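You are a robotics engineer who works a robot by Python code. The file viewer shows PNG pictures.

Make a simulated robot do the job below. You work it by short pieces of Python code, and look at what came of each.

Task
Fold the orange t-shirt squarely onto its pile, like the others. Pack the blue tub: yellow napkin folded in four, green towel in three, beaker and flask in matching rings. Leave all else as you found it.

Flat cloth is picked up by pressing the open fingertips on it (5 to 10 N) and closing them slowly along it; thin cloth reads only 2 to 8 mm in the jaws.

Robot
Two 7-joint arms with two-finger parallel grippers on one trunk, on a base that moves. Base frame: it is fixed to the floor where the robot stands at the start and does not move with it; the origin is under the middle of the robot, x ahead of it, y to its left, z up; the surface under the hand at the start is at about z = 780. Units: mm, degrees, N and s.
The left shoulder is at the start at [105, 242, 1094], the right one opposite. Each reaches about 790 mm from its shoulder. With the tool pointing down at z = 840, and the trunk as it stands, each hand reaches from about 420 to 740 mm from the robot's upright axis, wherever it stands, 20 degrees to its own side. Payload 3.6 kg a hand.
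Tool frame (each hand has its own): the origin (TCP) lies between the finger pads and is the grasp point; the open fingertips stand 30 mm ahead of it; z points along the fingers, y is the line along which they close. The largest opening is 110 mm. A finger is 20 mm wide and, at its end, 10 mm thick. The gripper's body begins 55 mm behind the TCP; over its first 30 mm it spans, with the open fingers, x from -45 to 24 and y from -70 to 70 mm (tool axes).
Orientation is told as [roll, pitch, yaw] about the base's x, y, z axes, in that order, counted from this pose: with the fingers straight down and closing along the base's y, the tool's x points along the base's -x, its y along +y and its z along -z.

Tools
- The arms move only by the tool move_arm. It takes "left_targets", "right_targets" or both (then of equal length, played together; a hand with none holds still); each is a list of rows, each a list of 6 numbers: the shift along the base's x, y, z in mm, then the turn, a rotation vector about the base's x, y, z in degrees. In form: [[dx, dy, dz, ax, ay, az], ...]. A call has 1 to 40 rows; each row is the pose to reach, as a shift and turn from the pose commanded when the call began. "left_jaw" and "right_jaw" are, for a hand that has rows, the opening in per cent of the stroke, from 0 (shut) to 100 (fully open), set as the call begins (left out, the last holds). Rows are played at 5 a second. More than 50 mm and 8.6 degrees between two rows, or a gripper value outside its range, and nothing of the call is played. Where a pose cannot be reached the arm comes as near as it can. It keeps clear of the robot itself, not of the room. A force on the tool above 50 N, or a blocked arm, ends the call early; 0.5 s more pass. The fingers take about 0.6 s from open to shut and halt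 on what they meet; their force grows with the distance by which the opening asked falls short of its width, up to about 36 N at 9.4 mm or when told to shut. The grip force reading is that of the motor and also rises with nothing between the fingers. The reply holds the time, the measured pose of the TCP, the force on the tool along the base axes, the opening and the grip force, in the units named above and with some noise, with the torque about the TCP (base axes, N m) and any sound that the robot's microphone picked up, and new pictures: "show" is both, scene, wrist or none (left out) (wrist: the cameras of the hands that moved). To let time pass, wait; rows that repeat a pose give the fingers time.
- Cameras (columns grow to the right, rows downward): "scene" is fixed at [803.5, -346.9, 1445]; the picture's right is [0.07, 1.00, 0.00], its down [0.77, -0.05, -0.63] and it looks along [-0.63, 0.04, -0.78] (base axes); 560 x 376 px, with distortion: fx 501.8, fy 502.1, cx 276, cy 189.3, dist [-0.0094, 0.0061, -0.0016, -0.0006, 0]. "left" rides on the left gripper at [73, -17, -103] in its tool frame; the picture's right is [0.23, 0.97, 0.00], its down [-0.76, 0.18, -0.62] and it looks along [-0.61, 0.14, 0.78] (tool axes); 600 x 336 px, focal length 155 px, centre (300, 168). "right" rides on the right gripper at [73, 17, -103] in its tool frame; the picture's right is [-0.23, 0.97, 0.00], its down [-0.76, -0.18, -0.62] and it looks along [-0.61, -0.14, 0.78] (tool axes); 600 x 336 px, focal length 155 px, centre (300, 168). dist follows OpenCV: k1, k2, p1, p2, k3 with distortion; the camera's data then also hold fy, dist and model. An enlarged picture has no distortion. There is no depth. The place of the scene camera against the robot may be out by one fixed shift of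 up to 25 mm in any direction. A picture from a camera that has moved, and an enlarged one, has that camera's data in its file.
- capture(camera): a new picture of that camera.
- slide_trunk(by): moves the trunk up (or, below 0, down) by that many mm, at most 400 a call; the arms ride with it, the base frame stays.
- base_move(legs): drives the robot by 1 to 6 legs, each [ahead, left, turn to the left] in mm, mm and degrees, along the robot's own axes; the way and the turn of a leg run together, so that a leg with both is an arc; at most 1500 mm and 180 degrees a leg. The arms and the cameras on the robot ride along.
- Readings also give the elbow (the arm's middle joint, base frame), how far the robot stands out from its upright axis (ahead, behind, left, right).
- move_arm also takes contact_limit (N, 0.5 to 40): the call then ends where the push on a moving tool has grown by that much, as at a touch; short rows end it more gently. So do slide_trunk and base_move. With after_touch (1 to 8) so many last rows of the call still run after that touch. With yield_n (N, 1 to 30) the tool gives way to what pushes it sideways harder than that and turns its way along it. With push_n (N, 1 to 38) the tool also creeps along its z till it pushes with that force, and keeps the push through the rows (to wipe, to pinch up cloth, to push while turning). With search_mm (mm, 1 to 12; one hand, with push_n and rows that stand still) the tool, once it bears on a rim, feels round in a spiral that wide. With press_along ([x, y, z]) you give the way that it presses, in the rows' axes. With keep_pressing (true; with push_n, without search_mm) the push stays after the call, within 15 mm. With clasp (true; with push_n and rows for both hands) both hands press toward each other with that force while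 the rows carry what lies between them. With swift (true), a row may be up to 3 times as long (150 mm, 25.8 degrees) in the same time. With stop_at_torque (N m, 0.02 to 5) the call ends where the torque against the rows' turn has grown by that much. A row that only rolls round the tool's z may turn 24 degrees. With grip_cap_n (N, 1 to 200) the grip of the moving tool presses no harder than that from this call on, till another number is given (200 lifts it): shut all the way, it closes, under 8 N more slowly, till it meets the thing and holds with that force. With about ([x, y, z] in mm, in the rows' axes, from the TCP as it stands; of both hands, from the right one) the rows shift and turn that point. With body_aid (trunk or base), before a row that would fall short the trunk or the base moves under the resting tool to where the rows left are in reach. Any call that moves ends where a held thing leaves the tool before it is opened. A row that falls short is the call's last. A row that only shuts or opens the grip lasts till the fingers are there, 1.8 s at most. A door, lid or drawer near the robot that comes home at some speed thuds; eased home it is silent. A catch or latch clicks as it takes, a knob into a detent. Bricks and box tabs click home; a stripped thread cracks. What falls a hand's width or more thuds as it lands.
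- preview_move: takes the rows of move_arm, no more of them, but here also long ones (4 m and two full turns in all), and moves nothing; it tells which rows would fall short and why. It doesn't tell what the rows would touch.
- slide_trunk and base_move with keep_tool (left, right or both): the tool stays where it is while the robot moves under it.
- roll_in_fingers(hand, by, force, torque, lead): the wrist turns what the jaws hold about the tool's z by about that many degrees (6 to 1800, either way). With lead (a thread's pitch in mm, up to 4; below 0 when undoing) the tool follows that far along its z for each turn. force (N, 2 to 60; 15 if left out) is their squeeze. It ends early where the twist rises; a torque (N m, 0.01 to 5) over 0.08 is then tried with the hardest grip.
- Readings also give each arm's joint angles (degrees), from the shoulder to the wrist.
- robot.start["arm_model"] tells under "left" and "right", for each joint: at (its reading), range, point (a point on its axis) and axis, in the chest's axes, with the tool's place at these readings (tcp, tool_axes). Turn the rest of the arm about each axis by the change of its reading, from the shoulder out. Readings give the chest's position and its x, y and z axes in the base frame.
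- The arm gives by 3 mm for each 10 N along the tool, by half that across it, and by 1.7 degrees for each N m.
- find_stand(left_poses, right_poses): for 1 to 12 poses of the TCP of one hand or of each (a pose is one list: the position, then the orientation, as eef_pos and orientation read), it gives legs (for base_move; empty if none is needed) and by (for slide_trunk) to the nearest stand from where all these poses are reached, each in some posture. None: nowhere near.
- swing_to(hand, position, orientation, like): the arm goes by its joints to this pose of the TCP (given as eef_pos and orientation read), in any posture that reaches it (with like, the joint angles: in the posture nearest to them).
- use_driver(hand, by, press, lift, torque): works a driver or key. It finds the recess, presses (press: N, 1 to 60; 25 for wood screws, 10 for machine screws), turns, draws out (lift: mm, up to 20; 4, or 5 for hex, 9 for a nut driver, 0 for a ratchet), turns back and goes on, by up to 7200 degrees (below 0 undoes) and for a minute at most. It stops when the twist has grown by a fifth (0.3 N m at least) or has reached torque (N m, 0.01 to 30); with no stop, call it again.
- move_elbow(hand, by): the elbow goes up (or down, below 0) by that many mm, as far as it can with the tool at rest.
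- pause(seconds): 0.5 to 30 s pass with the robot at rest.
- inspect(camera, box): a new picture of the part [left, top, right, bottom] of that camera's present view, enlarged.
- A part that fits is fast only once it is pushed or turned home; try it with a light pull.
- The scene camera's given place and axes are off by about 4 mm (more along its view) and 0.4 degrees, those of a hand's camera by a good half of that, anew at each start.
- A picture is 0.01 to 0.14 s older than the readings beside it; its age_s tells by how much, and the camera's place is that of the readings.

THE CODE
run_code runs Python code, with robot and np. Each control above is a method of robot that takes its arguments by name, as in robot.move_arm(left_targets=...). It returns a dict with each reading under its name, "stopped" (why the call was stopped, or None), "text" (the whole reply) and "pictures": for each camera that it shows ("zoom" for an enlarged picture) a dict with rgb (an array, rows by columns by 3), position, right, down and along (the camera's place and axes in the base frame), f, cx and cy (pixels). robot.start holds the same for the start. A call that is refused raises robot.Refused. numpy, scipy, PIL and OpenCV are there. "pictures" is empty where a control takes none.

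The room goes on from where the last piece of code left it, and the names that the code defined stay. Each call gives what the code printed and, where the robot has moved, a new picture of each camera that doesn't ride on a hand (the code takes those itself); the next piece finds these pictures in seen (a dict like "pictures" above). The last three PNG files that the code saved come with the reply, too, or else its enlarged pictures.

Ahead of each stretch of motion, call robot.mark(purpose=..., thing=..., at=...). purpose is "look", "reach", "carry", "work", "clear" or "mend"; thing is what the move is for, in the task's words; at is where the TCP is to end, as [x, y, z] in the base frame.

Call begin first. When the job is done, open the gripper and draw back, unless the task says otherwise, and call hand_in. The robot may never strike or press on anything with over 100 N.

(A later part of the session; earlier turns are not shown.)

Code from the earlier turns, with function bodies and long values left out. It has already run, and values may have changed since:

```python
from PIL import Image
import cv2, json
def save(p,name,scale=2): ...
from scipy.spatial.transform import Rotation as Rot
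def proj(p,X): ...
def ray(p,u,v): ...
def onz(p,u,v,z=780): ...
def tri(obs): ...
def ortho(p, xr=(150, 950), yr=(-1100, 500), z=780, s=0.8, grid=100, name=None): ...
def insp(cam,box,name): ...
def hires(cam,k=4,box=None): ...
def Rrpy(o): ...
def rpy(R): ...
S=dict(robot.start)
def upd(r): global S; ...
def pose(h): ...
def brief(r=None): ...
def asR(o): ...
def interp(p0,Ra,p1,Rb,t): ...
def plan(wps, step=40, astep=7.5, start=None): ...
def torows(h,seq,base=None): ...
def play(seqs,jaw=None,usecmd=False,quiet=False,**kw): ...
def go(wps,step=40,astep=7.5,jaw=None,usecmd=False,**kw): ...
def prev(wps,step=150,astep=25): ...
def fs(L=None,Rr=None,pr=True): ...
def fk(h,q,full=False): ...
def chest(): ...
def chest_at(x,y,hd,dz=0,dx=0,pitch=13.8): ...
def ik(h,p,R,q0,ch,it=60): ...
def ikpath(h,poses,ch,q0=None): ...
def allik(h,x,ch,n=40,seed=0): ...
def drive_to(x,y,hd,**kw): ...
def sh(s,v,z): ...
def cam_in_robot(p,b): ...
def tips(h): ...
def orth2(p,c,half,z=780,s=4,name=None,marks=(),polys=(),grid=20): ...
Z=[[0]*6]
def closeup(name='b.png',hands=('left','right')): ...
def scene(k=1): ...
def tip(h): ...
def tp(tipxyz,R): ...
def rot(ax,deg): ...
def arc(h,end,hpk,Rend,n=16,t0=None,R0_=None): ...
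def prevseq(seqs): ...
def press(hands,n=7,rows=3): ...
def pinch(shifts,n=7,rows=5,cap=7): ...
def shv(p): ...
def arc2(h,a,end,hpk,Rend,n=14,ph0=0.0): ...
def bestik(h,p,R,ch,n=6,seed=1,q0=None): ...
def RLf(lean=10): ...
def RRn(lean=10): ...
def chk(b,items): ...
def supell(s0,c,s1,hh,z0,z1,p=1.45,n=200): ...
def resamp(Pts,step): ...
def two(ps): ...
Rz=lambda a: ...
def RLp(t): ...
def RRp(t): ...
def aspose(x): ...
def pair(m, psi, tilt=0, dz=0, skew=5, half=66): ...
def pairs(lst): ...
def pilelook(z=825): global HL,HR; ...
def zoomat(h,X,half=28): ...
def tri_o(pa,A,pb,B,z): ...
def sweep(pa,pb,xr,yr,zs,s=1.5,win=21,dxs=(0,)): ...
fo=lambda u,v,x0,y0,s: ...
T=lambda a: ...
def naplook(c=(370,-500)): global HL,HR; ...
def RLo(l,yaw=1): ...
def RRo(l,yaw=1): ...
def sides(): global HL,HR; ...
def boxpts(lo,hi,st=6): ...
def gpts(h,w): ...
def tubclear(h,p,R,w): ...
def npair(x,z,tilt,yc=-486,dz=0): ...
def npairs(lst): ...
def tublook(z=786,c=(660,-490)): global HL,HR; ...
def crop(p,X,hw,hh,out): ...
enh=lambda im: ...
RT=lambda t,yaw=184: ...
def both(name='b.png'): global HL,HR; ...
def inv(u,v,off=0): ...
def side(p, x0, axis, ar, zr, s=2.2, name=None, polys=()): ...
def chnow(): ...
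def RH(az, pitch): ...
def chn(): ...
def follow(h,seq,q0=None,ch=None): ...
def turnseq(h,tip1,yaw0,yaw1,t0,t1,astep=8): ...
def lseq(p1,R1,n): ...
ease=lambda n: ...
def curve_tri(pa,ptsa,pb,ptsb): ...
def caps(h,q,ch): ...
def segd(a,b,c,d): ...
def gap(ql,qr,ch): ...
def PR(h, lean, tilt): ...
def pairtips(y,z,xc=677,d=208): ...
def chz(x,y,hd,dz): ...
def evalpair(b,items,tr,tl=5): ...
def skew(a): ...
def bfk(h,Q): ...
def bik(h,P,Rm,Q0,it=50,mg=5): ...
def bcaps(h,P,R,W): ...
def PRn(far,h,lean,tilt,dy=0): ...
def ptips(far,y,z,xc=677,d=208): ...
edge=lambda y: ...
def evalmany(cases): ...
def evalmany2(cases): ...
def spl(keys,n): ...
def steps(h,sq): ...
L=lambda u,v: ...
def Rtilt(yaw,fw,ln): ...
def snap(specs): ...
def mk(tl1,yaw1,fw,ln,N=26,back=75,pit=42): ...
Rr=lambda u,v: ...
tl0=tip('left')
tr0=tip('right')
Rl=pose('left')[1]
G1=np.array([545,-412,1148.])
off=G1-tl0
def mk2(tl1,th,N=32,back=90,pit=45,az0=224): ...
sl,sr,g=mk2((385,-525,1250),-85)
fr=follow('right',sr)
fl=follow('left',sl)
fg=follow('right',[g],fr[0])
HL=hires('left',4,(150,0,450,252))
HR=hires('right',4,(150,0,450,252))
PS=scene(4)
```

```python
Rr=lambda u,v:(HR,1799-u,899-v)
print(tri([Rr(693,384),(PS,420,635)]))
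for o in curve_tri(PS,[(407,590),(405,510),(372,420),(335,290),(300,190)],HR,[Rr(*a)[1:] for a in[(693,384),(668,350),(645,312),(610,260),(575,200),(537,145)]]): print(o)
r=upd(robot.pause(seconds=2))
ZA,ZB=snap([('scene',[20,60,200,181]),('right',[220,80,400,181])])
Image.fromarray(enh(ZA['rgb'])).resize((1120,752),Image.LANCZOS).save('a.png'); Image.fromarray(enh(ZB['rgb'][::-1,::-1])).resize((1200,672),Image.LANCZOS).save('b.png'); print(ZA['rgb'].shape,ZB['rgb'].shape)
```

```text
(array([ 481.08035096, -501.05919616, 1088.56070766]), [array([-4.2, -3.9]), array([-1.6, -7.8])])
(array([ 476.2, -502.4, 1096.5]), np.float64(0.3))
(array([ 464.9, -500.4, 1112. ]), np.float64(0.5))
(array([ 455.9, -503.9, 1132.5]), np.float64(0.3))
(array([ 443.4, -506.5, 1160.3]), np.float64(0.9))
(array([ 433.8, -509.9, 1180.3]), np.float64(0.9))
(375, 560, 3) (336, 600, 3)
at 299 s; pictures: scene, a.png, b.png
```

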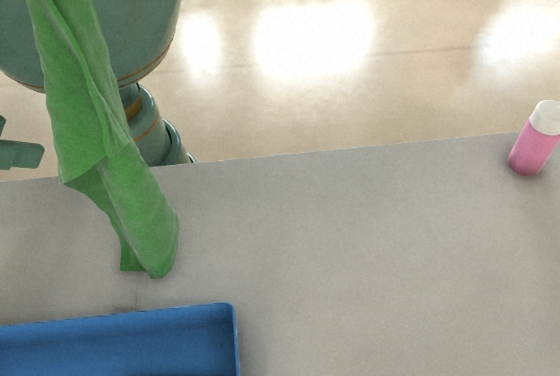

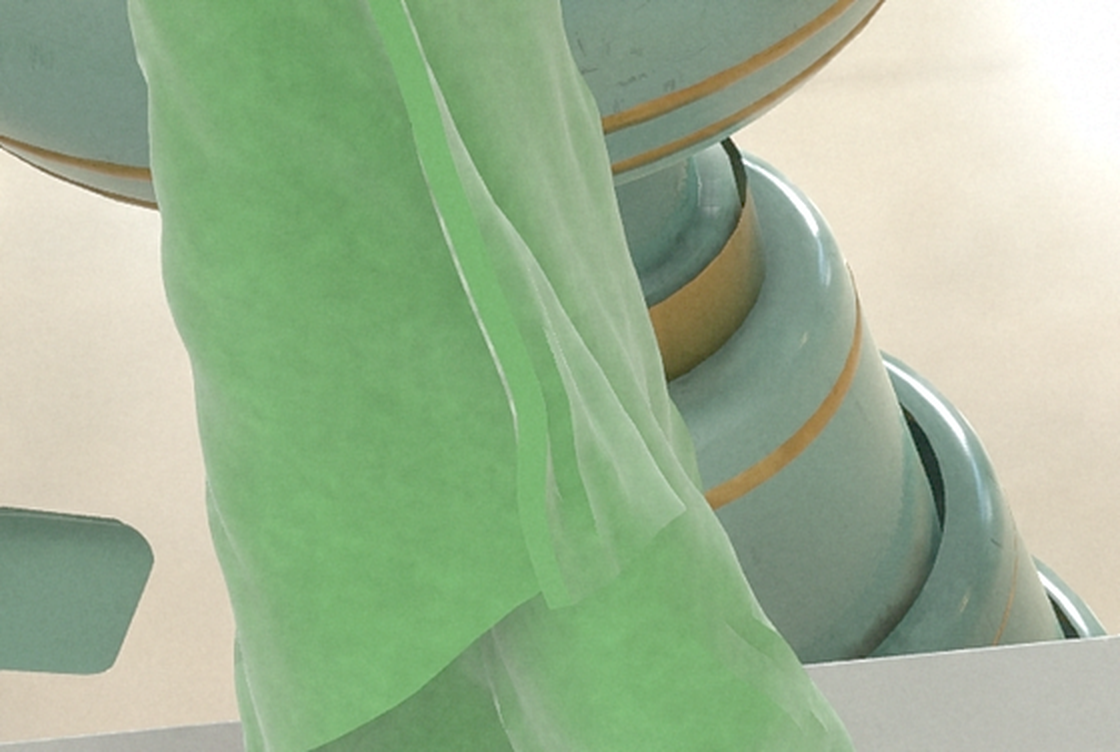

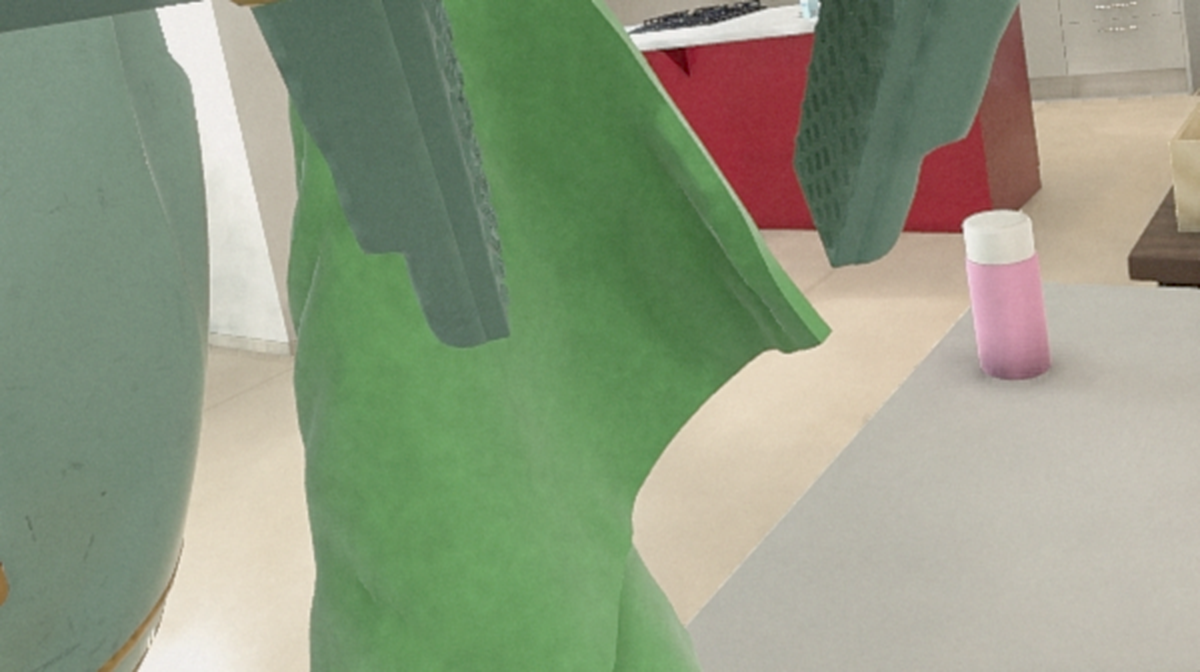

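```python
zb=lambda u,v:((1199-u)/2-0.25,(671-v)/2-0.25)
print(tri([(ZA,560/2,605/2),(ZB,*zb(827,338))]))
for o in curve_tri(ZA,[(605/2,575/2),(650/2,540/2),(685/2,512/2)],ZB,[zb(*a) for a in[(830,335),(800,350),(770,350),(700,405),(650,470),(632,520),(620,640)]]): print(o)
for az,pit in[(150,48),(158,48),(165,48),(158,58),(165,58)]:
    R=RH(az,pit); G=np.array([466,-500,1111.]); g=tp(G+22*R[:,2],R)
    sq=plan({'right':[(g[0]-45*R[:,2],R),g]},step=[25,15],astep=5)
    r=robot.preview_move(right_targets=torows('right',sq['right']))
    print(az,pit,follow('right',sq['right']),'OK' if 'every row is in reach' in r['text'] else r['text'][:150])
```

```text
(array([ 479.86431681, -496.57627024, 1088.39577057]), [array([-1.2, -5.9]), array([-3.4, -3.1])])
(array([ 419.7, -511.3, 1029.9]), np.float64(0.1))
(array([ 461.4, -486.4, 1080.5]), np.float64(0.0))
(array([ 452.6, -482.4, 1077.7]), np.float64(0.0))
150 48 ([86, 6, -80, 64, 155, -108, -47], np.float64(0.2), [439, -818, 1240]) OK
158 48 ([80, 0, -66, 56, 154, -129, -41], np.float64(0.2), [428, -786, 1215]) OK
165 48 ([77, -7, -53, 49, 157, -152, -31], np.float64(8.2), [414, -754, 1203]) right hand would fall short: row 6 (row 6: joint 5 at its end (1 is at the shoulder); short by 8.0 mm and 3.0 degrees; another posture of the arm reac
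158 58 ([91, 3, -83, 63, 153, -113, -49], np.float64(0.0), [437, -799, 1262]) OK
165 58 ([89, -1, -79, 58, 154, -123, -50], np.float64(0.1), [432, -782, 1254]) OK
at 299 s; pictures: scene
```

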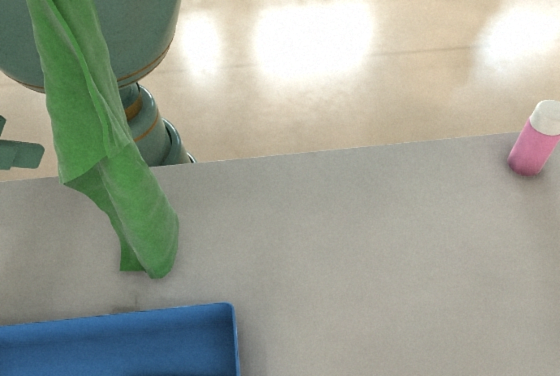

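```python
R=RH(146,43); R=rot(R[:,2],0)@R
n_=np.array([-0.41,-0.859,-0.268])
best=max(range(-15,16),key=lambda a:(rot(R[:,2],a)@R)[:,1]@n_); print(best); R=rot(R[:,2],best*0.6)@R
G=np.array([467,-499.5,1111.]); g=tp(G+23*R[:,2],R)
sq=plan({'right':[(g[0]-48*R[:,2],R),g]},step=[16,13],astep=4)
print(g[0],follow('right',sq['right']),[ (p+30*R_[:,2]).round().tolist() for p,R_ in sq['right']])
if prevseq(sq):
    robot.mark(purpose='reach',thing='green towel (second corner)',at=g[0].round().tolist())
    play(sq)
    ZA,ZB=snap([('scene',[20,60,200,181]),('right',[220,80,400,181])])
    Image.fromarray(enh(ZA['rgb'])).resize((1120,752),Image.LANCZOS).save('a.png'); Image.fromarray(enh(ZB['rgb'][::-1,::-1])).resize((1200,672),Image.LANCZOS).save('b.png')
```

```text
-15
[ 471.24423788 -502.3627746  1115.77398852] ([83, 8, -77, 65, 155, -106, -55], np.float64(0.3), [438, -828, 1225]) [[496.0, -551.0, 1132.0], [491.0, -537.0, 1131.0], [487.0, -523.0, 1129.0], [482.0, -510.0, 1128.0], [475.0, -505.0, 1120.0], [468.0, -500.0, 1112.0], [460.0, -495.0, 1103.0], [453.0, -490.0, 1095.0]]
every row is in reach
t 301.4 stopped: None base [42.8, -639.0, 10.1] trunk [-393.0, 370.0]
  left [388.2, -517.9, 1279.1] [-14.7, -0.3, -29.0] F [-0.8, 0.2, -0.9] w 3.0 gf 22.1 elb [281.0, -223.1, 1404.2] q [120, 29, -86, 104, 162, -109, 75]
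  right [471.5, -501.4, 1115.4] [-9.4, -46.3, 158.9] F [0.8, -0.2, -0.2] w 46.2 gf 0.1 elb [432.0, -819.8, 1200.1] q [78, 6, -66, 65, 149, -114, -48]
  > right joints allow a turn about the tool's z of: [230.0, -160.0]
at 302 s; pictures: scene, a.png, b.png
```

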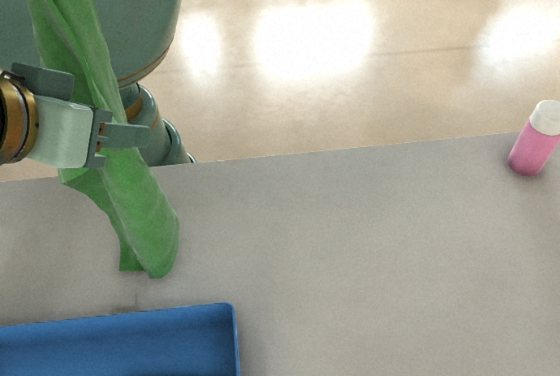

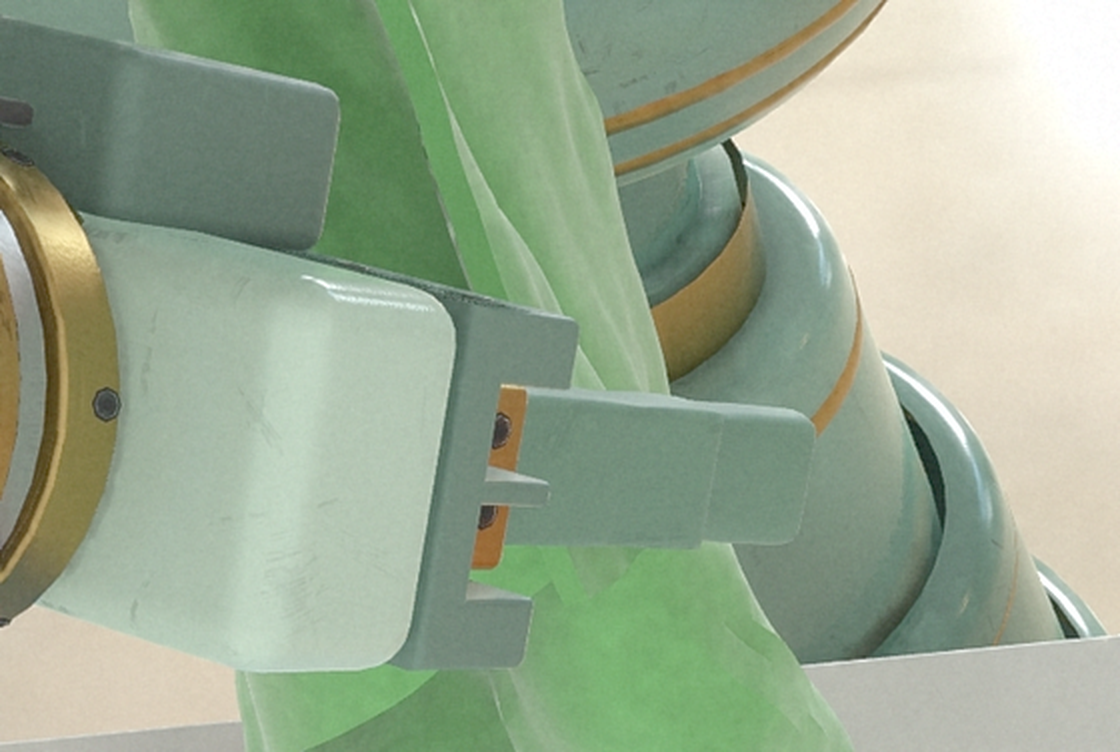

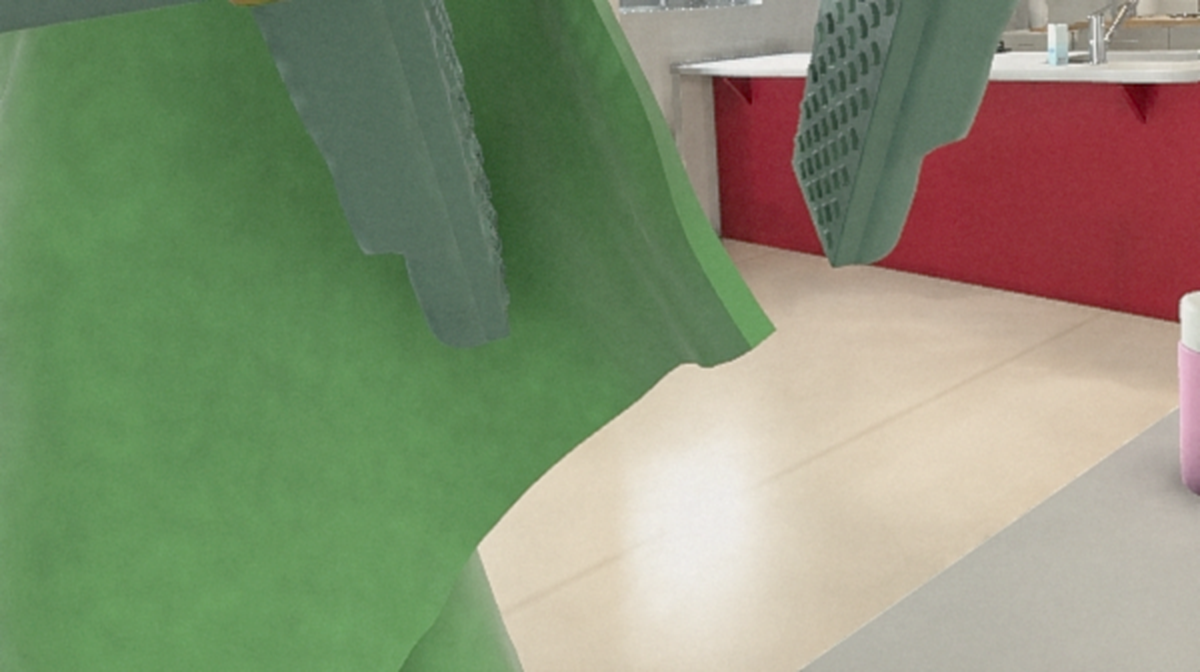

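```python
X,e=tri([Rr(691,383),(ZB,*zb(765,338))]); pr,Rr_=pose('right'); print(X,e,Rr_.T@(X-pr))
for o in curve_tri(HR,[Rr(*a)[1:] for a in[(668,350),(645,312),(625,283)]],ZB,[zb(*a) for a in[(765,338),(710,245),(675,170),(640,85),(603,0)]]): print(o,(Rr_.T@(o[0]-pr)).round(1))
for o in curve_tri(HR,[Rr(*a)[1:] for a in[(672,392),(655,394),(630,412),(600,445)]],ZB,[zb(*a) for a in[(765,338),(712,367),(685,365),(620,415),(540,480),(480,548)]]): print(o,(Rr_.T@(o[0]-pr)).round(1))
```

```text
[ 470.58917525 -488.51222038 1085.16994681] [array([-0.3,  3.2]), array([ 1.2, -4.3])] [18.06286292 -7.47945144 26.43050076]
(array([ 462.7, -489.3, 1096.5]), np.float64(0.2)) [ 5.  -4.4 23.2]
(array([ 458.6, -494.4, 1113. ]), np.float64(0.2)) [-8.3  0.1 12.3]
(array([ 451.3, -494.3, 1124.2]), np.float64(0.0)) [-21.1   2.2   9.2]
(array([ 470.7, -501.9, 1086. ]), np.float64(0.2)) [20.9  4.1 20.3]
(array([ 453.9, -490.4, 1078.1]), np.float64(0.1)) [12.9  2.7 40.6]
(array([ 438.5, -489. , 1067.6]), np.float64(0.2)) [10.2  9.9 57.7]
(array([ 428.5, -499.6, 1056.4]), np.float64(0.1)) [14.5 25.1 67. ]
at 302 s; pictures: none, as the robot has not moved
```

```python
im=cv2.resize(enh(ZA['rgb']),(1120,750),interpolation=cv2.INTER_CUBIC)
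T=tips('right')
for q4 in T:
    uv=proj(ZA,q4)[0]*2; cv2.polylines(im,[uv.round().astype(np.int32)],True,(255,0,0),1)
for X_,c in[(X,(255,255,0)),(np.array([480,-497,1088.]),(0,0,255))]:
    uv=proj(ZA,X_)[0]*2; cv2.circle(im,tuple(uv.round().astype(int)),5,c,2)
Image.fromarray(im).save('a.png')
X3,e=tri([Rr(691,383),(ZB,*zb(765,338)),(ZA,590/2,603/2)]); print(X3,e,Rr_.T@(X3-pr))
X3,e=tri([(ZB,*zb(765,338)),(ZA,590/2,603/2)]); print(X3,e,Rr_.T@(X3-pr))
```

```text
[ 476.16588074 -493.29174834 1086.53288087] [array([-6.1, -0.1]), array([ 0.6, -8.7]), array([ -2.5, -10. ])] [21.8607768  -6.03219322 20.16293227]
[ 478.46509003 -492.96319405 1087.46806092] [array([-6.4, -6.9]), array([-3.2, -6.7])] [22.58493689 -7.49604203 18.26514096]
at 302 s; pictures: a.png
```

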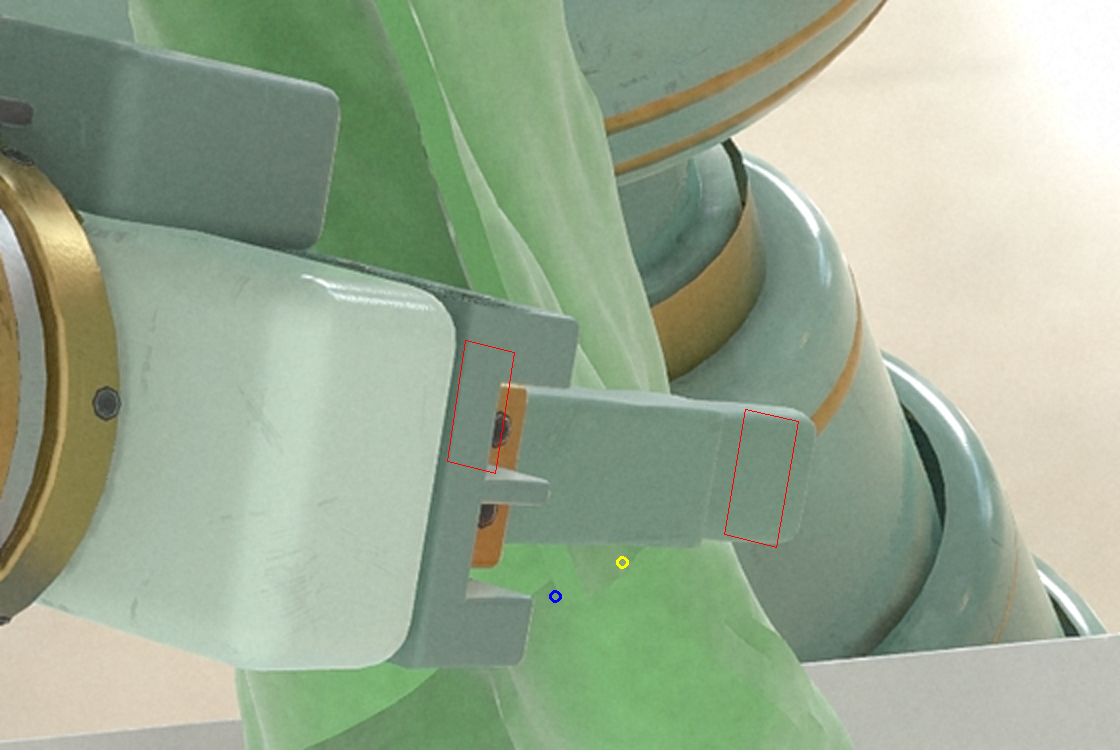

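```python
d=Rr_@np.array([-1.5,-1,4.]); robot.mark(purpose='reach',thing='green towel (second corner)',at=(pr+d).round().tolist())
r=upd(robot.move_arm(right_targets=[[*d.round(2),0,0,0]]*2,right_jaw=0,grip_cap_n=25)); 
if S['right_width']>8: r=upd(robot.move_arm(right_targets=Z,right_jaw=0))
brief(r)
ZA,ZB=snap([('scene',[20,60,200,181]),('right',[220,80,400,181])])
Image.fromarray(enh(ZA['rgb'])).resize((1120,752),Image.LANCZOS).save('a.png'); Image.fromarray(enh(ZB['rgb'][::-1,::-1])).resize((1200,672),Image.LANCZOS).save('b.png')
```

```text
t 303.2 stopped: None base [42.8, -639.0, 10.1] trunk [-393.0, 370.0]
  left [388.1, -518.1, 1279.1] [-14.7, -0.3, -29.0] F [-0.9, 0.1, -0.7] w 3.0 gf 22.3 elb [281.0, -223.1, 1404.2] q [120, 29, -86, 104, 162, -109, 75]
  right [468.4, -499.1, 1114.7] [-9.3, -46.6, 158.7] F [0.4, -0.4, 0.0] w 2.9 gf 32.9 elb [431.0, -819.1, 1198.1] q [77, 6, -66, 65, 149, -114, -48]
  > right joints allow a turn about the tool's z of: [230.0, -160.0]
at 303 s; pictures: scene, a.png, b.png
```

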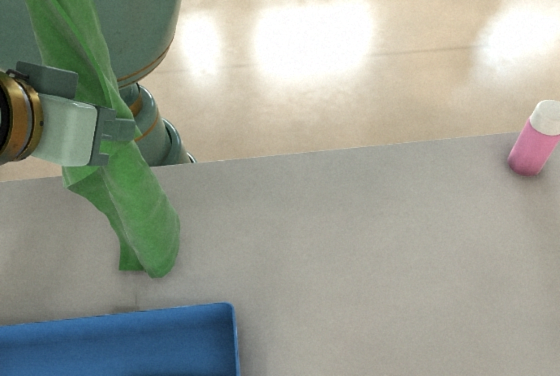

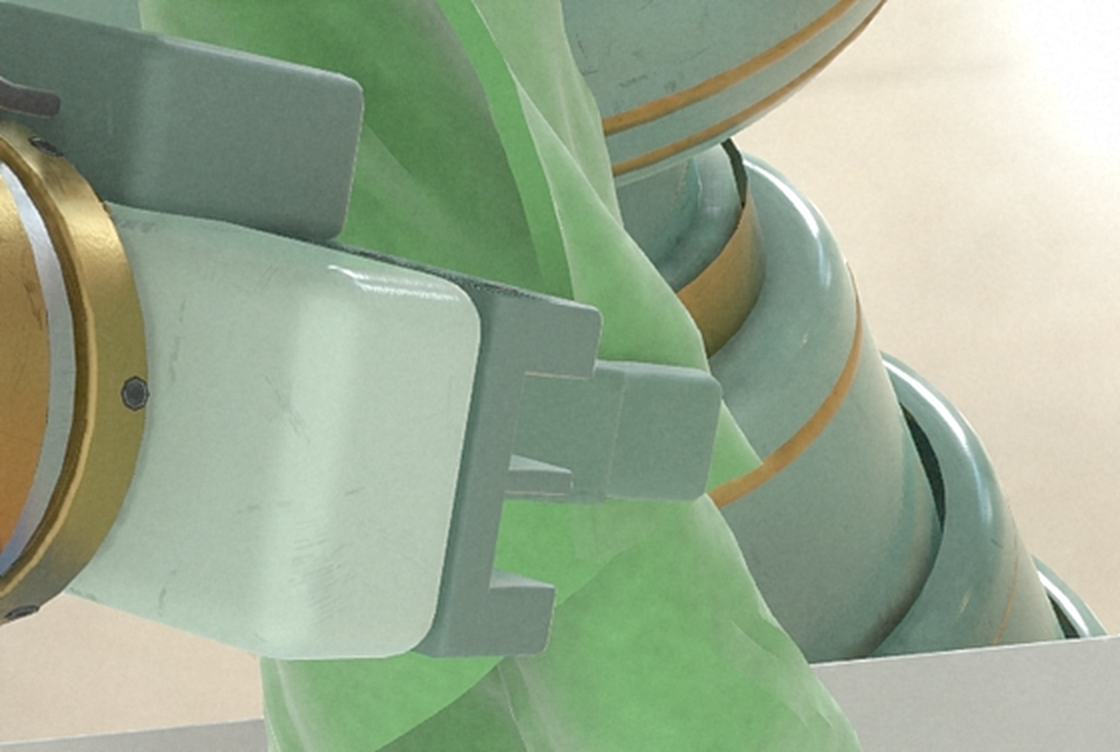

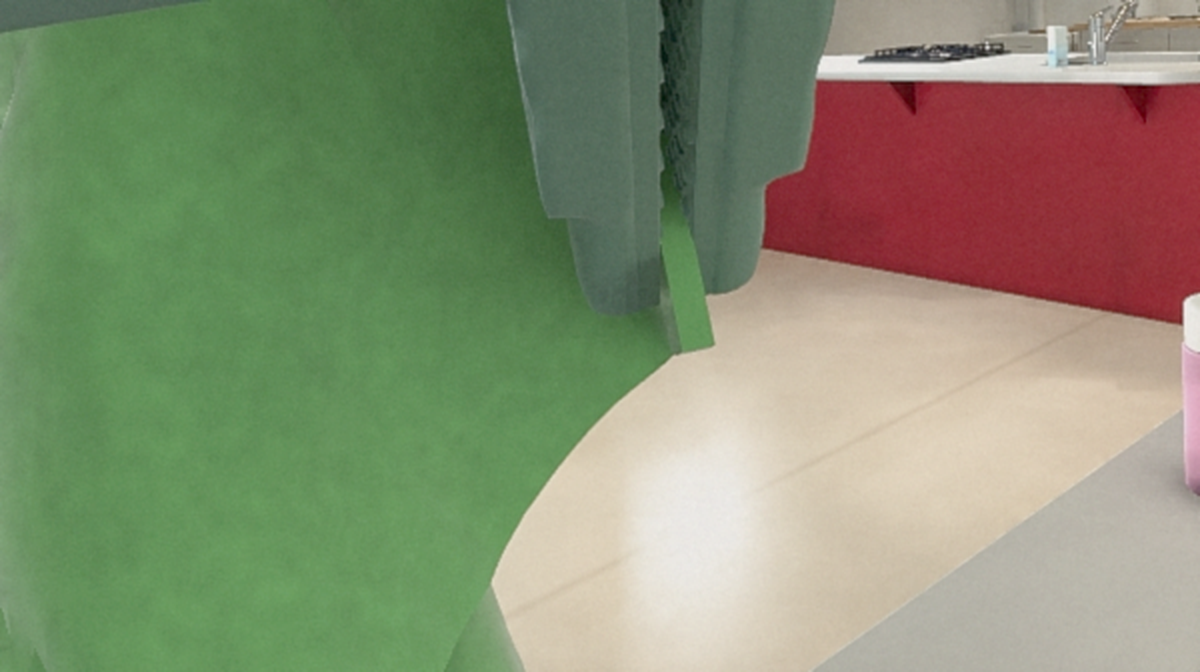

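```python
tl0=tip('left'); tr0=tip('right'); Rl0=pose('left')[1]; Rr0=pose('right')[1]
T=ptips('right',-715,1272,d=190); Rl1=PRn('right','left',26,12); Rr1=PRn('right','right',-20,26)
from scipy.spatial.transform import Slerp
def slp(R0_,R1_,s): return Slerp([0,1],Rot.from_matrix([R0_,R1_]))(np.clip(s,0,1)).as_matrix()
N=26
KL=spl([[0,*tl0,0],[0.3,392,-545,1280,0.4],[0.6,450,-610,1284,0.8],[1,*T['left'],1]],N)
KR=spl([[0,*tr0,0],[0.3,520,-540,1185,0.5],[0.6,628,-600,1262,0.9],[1,*T['right'],1]],N)
sl=[tp(v[:3],slp(Rl0,Rl1,v[3])) for v in KL]; sr=[tp(v[:3],slp(Rr0,Rr1,v[3])) for v in KR]
print(np.linalg.norm(KL[:,:3]-KR[:,:3],axis=1).round(),steps('left',sl),steps('right',sr))
for k in(8,13,18,26):
    fl=follow('left',sl[:k]); fr=follow('right',sr[:k]); print(k,fl[:2],fr[:2],round(gap(fl[0],fr[0],chn())))
prevseq({'left':sl,'right':sr})
```

```text
[168. 165. 162. 160. 159. 158. 159. 160. 161. 162. 164. 166. 169. 173.
 177. 181. 185. 188. 191. 192. 193. 194. 194. 193. 192. 190.] (np.float64(20.3), np.float64(2.4)) (np.float64(18.8), np.float64(5.1))
8 ([123, 30, -85, 106, 156, -99, 86], np.float64(0.2)) ([92, 14, -64, 80, 134, -118, -51], np.float64(0.4)) 79
13 ([123, 25, -86, 102, 147, -91, 93], np.float64(0.2)) ([96, 17, -59, 81, 122, -122, -61], np.float64(0.4)) 60
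18 ([122, 15, -88, 91, 141, -86, 96], np.float64(0.3)) ([95, 19, -53, 73, 110, -120, -79], np.float64(0.4)) 68
26 ([116, -12, -88, 46, 139, -89, 83], np.float64(0.3)) ([100, 14, -46, 36, 95, -107, -119], np.float64(0.4)) 31
every row is in reach
at 304 s; pictures: scene
```

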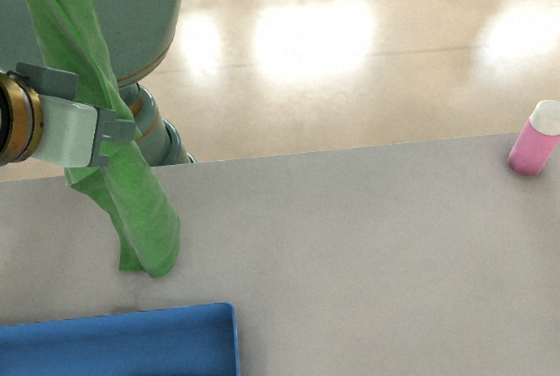

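```python
robot.mark(purpose='carry',thing='green towel',at=sr[-1][0].round().tolist())
play({'left':sl,'right':sr})
```

```text
t 309.7 stopped: None base [42.8, -639.0, 10.1] trunk [-393.0, 370.0]
  left [581.5, -709.0, 1298.4] [-26.6, -10.9, 8.9] F [-0.5, -0.2, -0.5] w 3.0 gf 21.7 elb [336.9, -432.1, 1391.9] q [116, -12, -87, 47, 138, -89, 83]
  right [765.7, -718.3, 1296.9] [-21.9, 24.5, 174.8] F [0.2, -0.2, -0.4] w 3.0 gf 22.0 elb [441.2, -870.0, 1329.1] q [100, 14, -46, 37, 96, -107, -119]
  > left joints allow a turn about the tool's z of: [270.0, -100.0]
  > right joints allow a turn about the tool's z of: [290.0, -50.0]
at 310 s; pictures: scene
```

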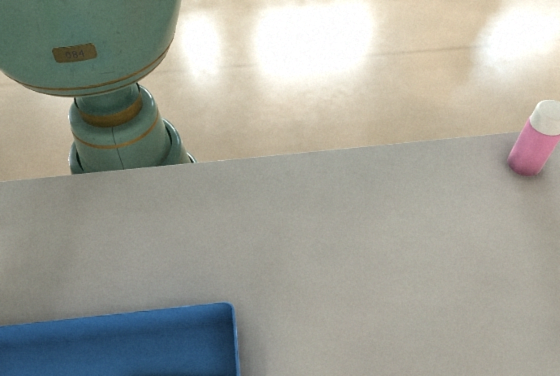

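```python
both('a.png')
Image.fromarray(np.hstack([side(HL,-715,'y',(500,860),(780,1320),1.8),side(HR,-715,'y',(500,860),(780,1320),1.8)])).save('b.png')
```

```text
at 314 s; pictures: a.png, b.png
```

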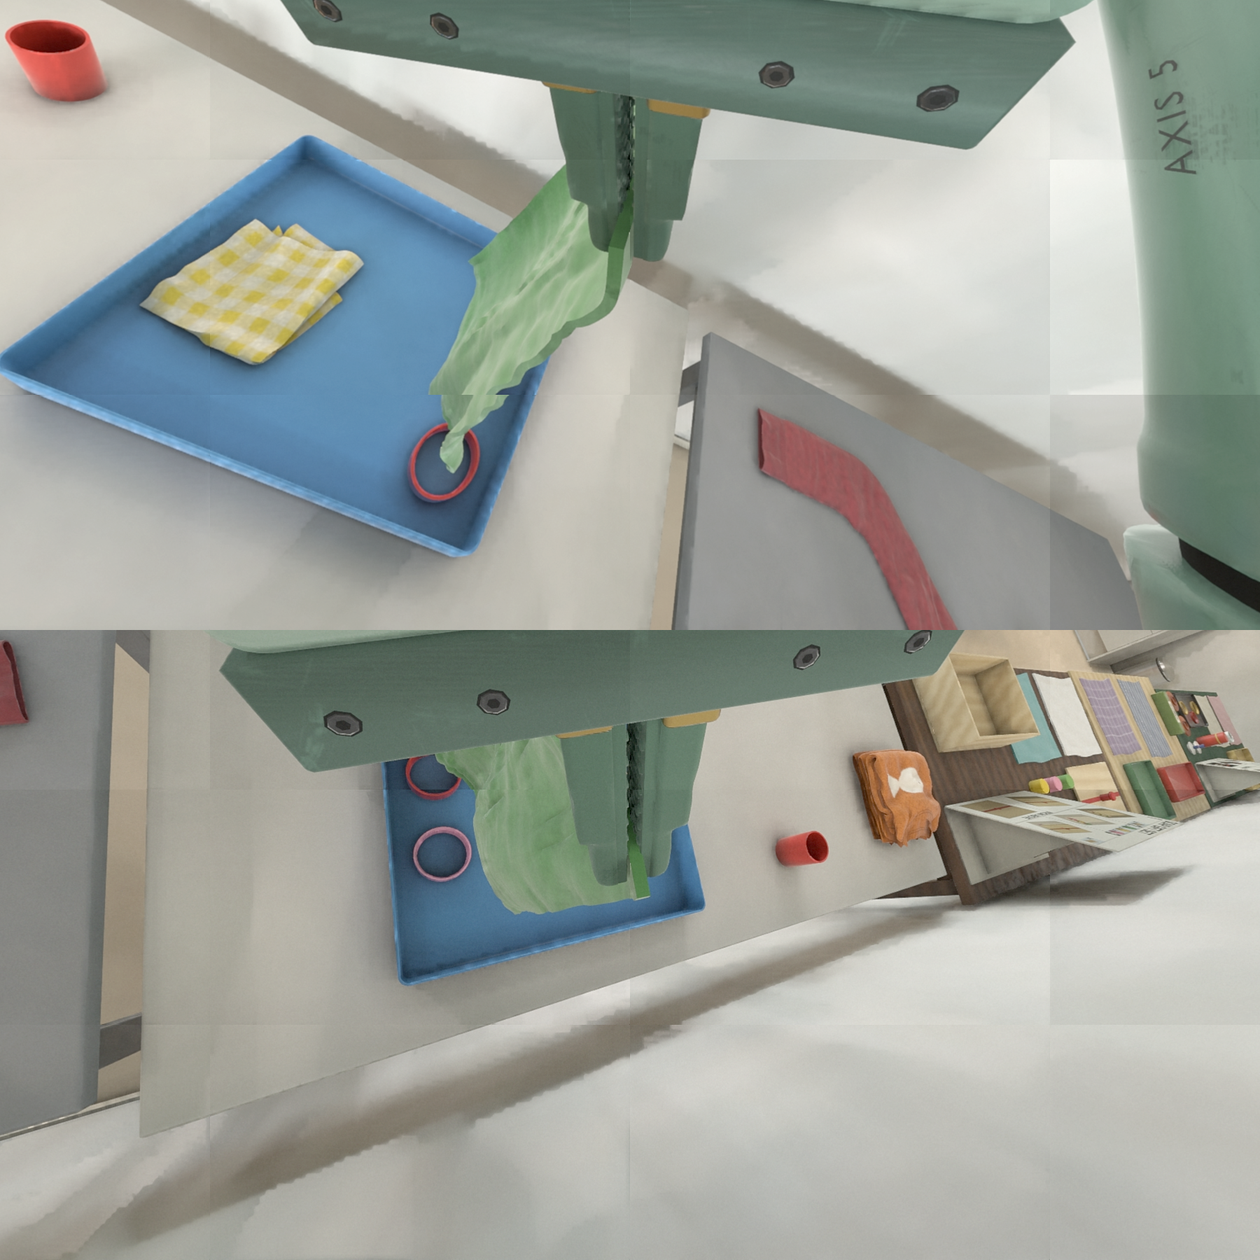

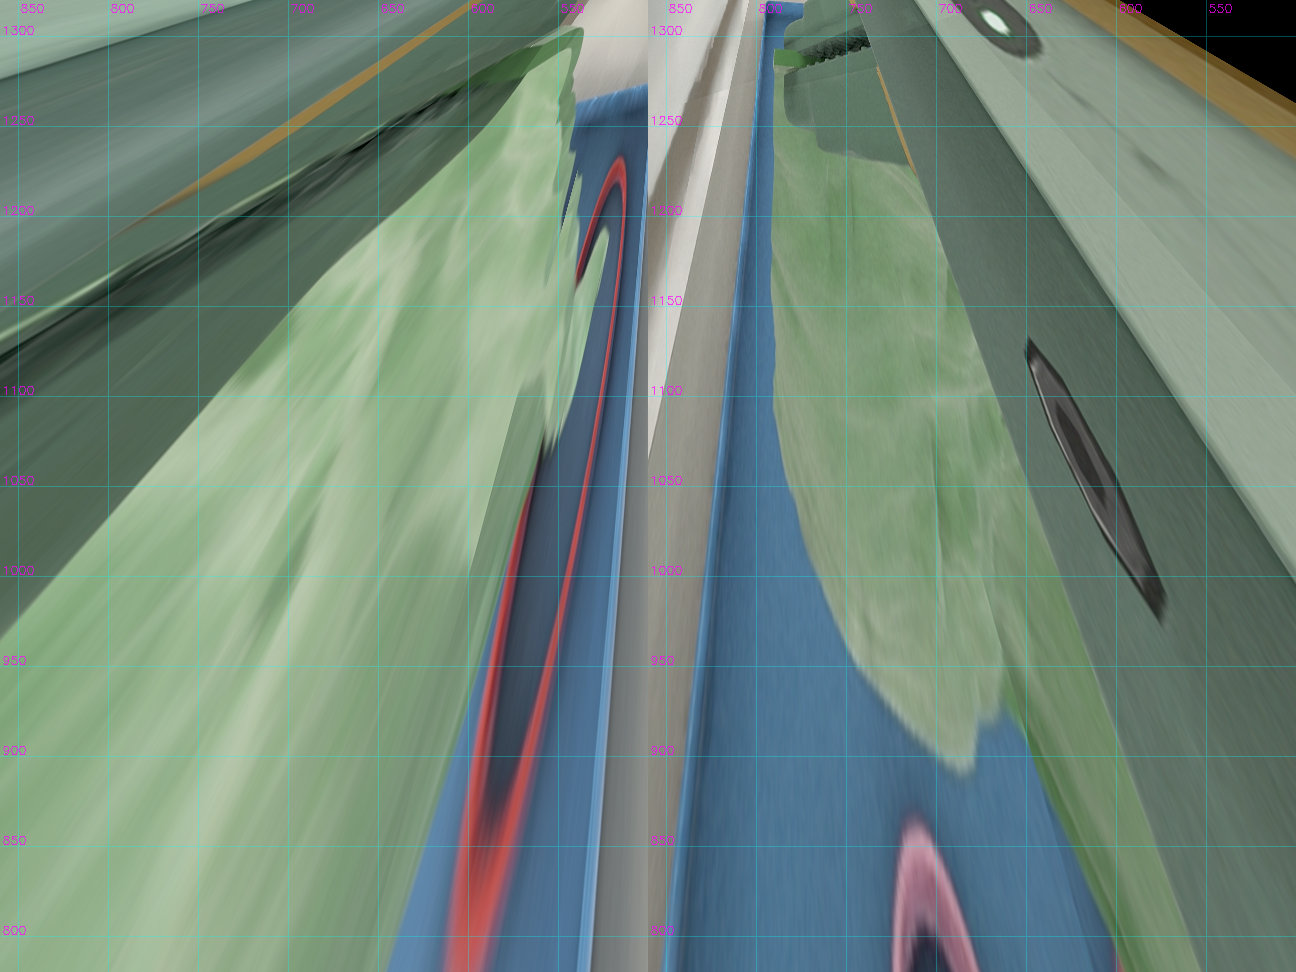

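```python
HL=hires('left',5,(240,0,480,202)); HR=hires('right',5,(240,67,480,270))
Image.fromarray(enh(HL['rgb'][100:950,1300:2200][::-1,::-1])).resize((1350,1275),Image.LANCZOS).save('a.png')
Image.fromarray(enh(HR['rgb'][400:1050,1350:2150][::-1,::-1])).resize((1200,975),Image.LANCZOS).save('b.png')
print(HL['position'],HR['position'])
```

```text
[ 486.6 -691.8 1381.7] [ 789.  -776.4 1408.2]
at 314 s; pictures: a.png, b.png
```

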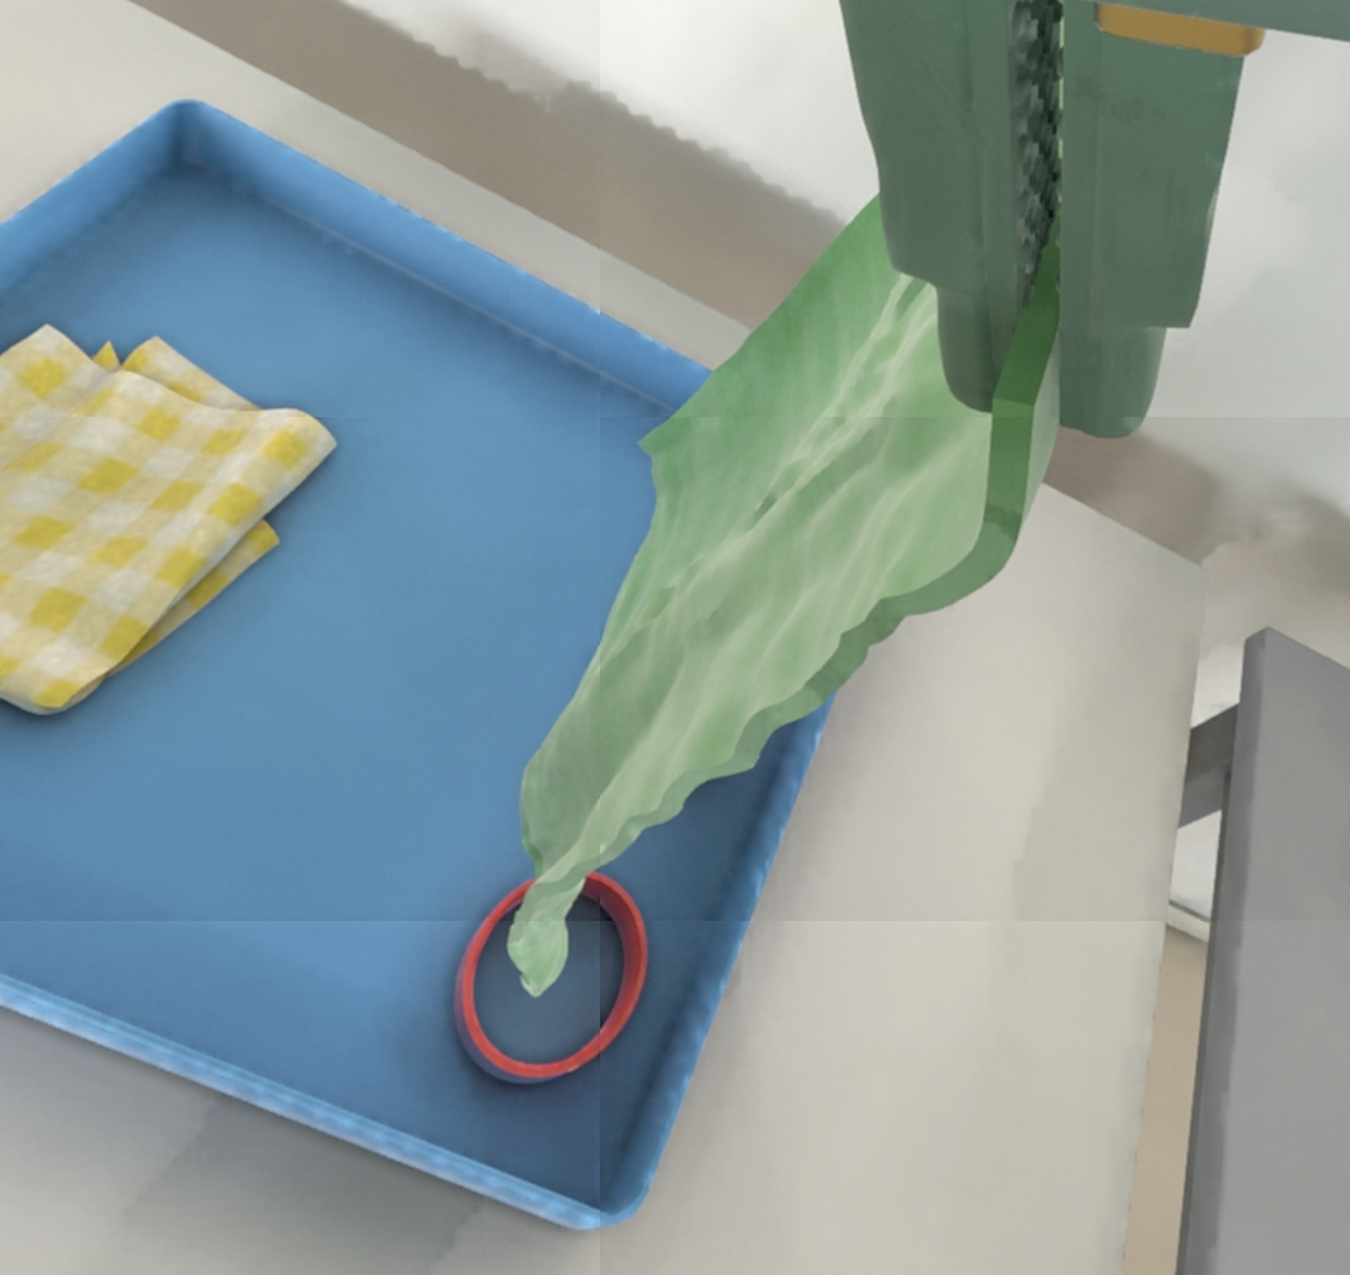

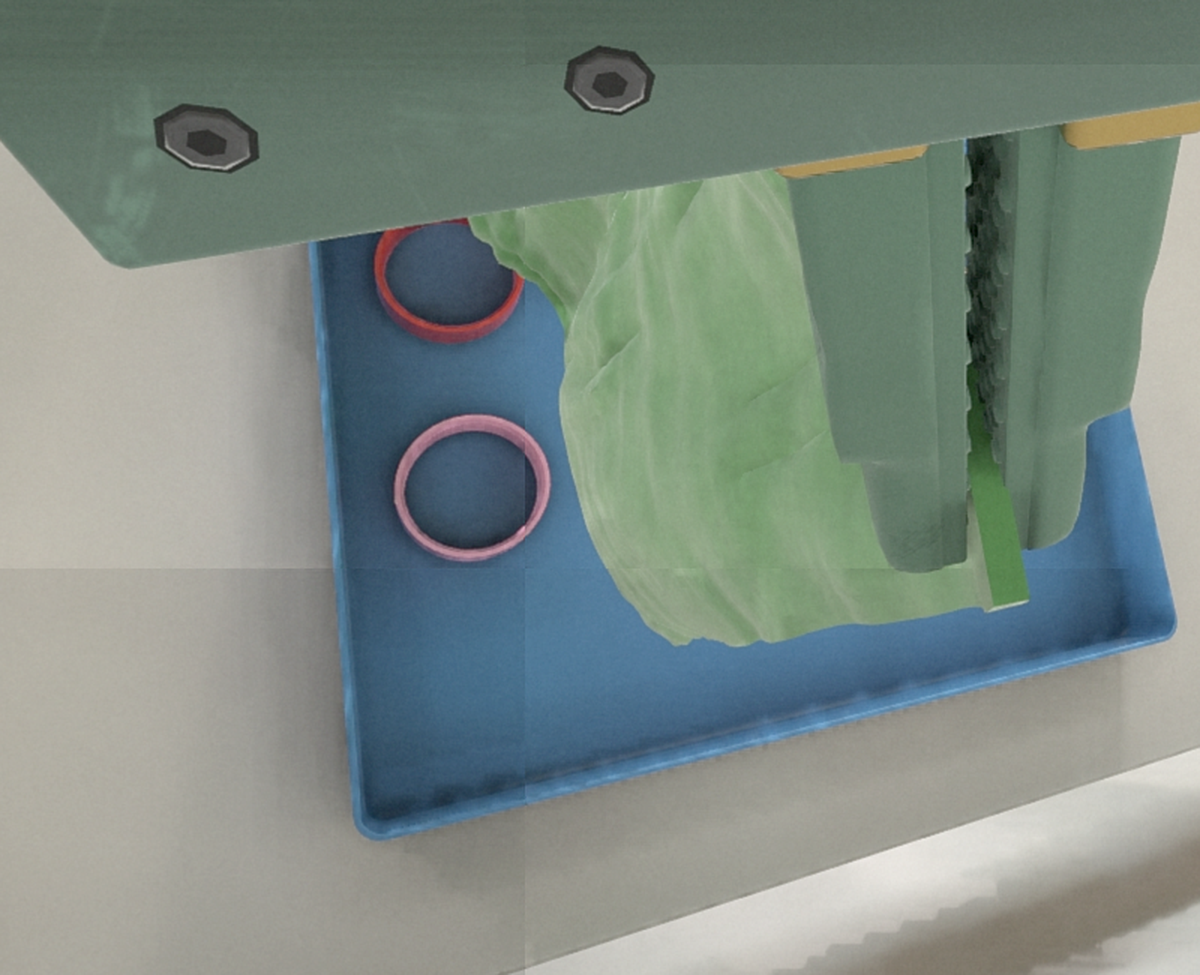

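```python
L=lambda u,v:(HL,2199-u/1.5,949-v/1.5); Rr=lambda u,v:(HR,2149-u/1.5,1049-v/1.5)
print('far corner',tri([L(640,443),Rr(684,645)]))
for o in curve_tri(HL,[L(*a)[1:] for a in[(655,500),(625,580),(598,660),(555,730),(522,790),(530,850)]],HR,[Rr(*a)[1:] for a in[(684,645),(640,615),(595,550),(570,470),(560,400),(567,330),(540,290),(500,255),(472,220)]]): print(o)
for z in(850,870,890): print(z,onz(*L(537,994),z).round(),onz(*L(640,443),z).round(),onz(*Rr(684,645),z).round())
print('napkin',[onz(*L(*a),z).round() for a,z in[((336,443),800),((279,541),788),((50,714),792),((157,338),788)]])
print('red ring L',[onz(*L(*a),808).round() for a in[(463,1000),(647,955),(530,1075),(590,872)]])
print('rings R',[onz(*Rr(*a),808).round() for a in[(375,265),(523,280),(445,335),(394,490),(551,485),(472,414),(472,561)]])
print('tub floor far',[onz(*L(*a),784).round() for a in[(190,165),(620,382)]],[onz(*Rr(*a),784).round() for a in[(400,795),(1120,615)]])
print('rim',[onz(*L(*a),836).round() for a in[(190,100),(10,978),(590,1215)]],[onz(*Rr(*a),836).round() for a in[(365,835),(1172,635)]])
print(tip('left'),tip('right'))
```

```text
far corner (array([ 791.45972017, -656.51384336,  834.53949591]), [array([0.2, 0.3]), array([0.3, 0.1])])
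(array([ 769.5, -678.6,  834.9]), np.float64(0.5))
(array([ 743.9, -687. ,  802.3]), np.float64(0.4))
(array([ 707.4, -696.5,  799.5]), np.float64(0.0))
(array([ 680. , -697. ,  779.4]), np.float64(0.1))
(array([ 649.3, -698.5,  793.7]), np.float64(0.0))
(array([ 619.4, -712.6,  843.7]), np.float64(0.3))
850 [ 581. -741.  850.] [ 783. -658.  850.] [ 791. -660.  850.]
870 [ 577. -739.  870.] [ 772. -659.  870.] [ 791. -664.  870.]
890 [ 574. -737.  890.] [ 760. -660.  890.] [ 791. -668.  890.]
napkin [array([ 734., -540.,  800.]), array([ 691., -549.,  788.]), array([ 599., -531.,  792.]), array([ 741., -442.,  788.])]
red ring L [array([ 577., -721.,  808.]), array([ 615., -777.,  808.]), array([ 567., -757.,  808.]), array([ 631., -740.,  808.])]
rings R [array([ 595., -783.,  808.]), array([ 603., -717.,  808.]), array([ 630., -754.,  808.]), array([ 704., -777.,  808.]), array([ 707., -709.,  808.]), array([ 670., -743.,  808.]), array([ 740., -745.,  808.])]
tub floor far [array([ 828., -380.,  784.]), array([ 845., -625.,  784.])] [array([ 839., -777.,  784.]), array([ 812., -383.,  784.])]
rim [array([ 828., -379.,  836.]), array([ 527., -593.,  836.]), array([ 538., -794.,  836.])] [array([ 848., -790.,  836.]), array([ 825., -383.,  836.])]
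[ 588.58953163 -721.486285   1272.0593237 ] [ 778.20966162 -708.20259253 1271.5711483 ]
at 314 s; pictures: none, as the robot has not moved
```

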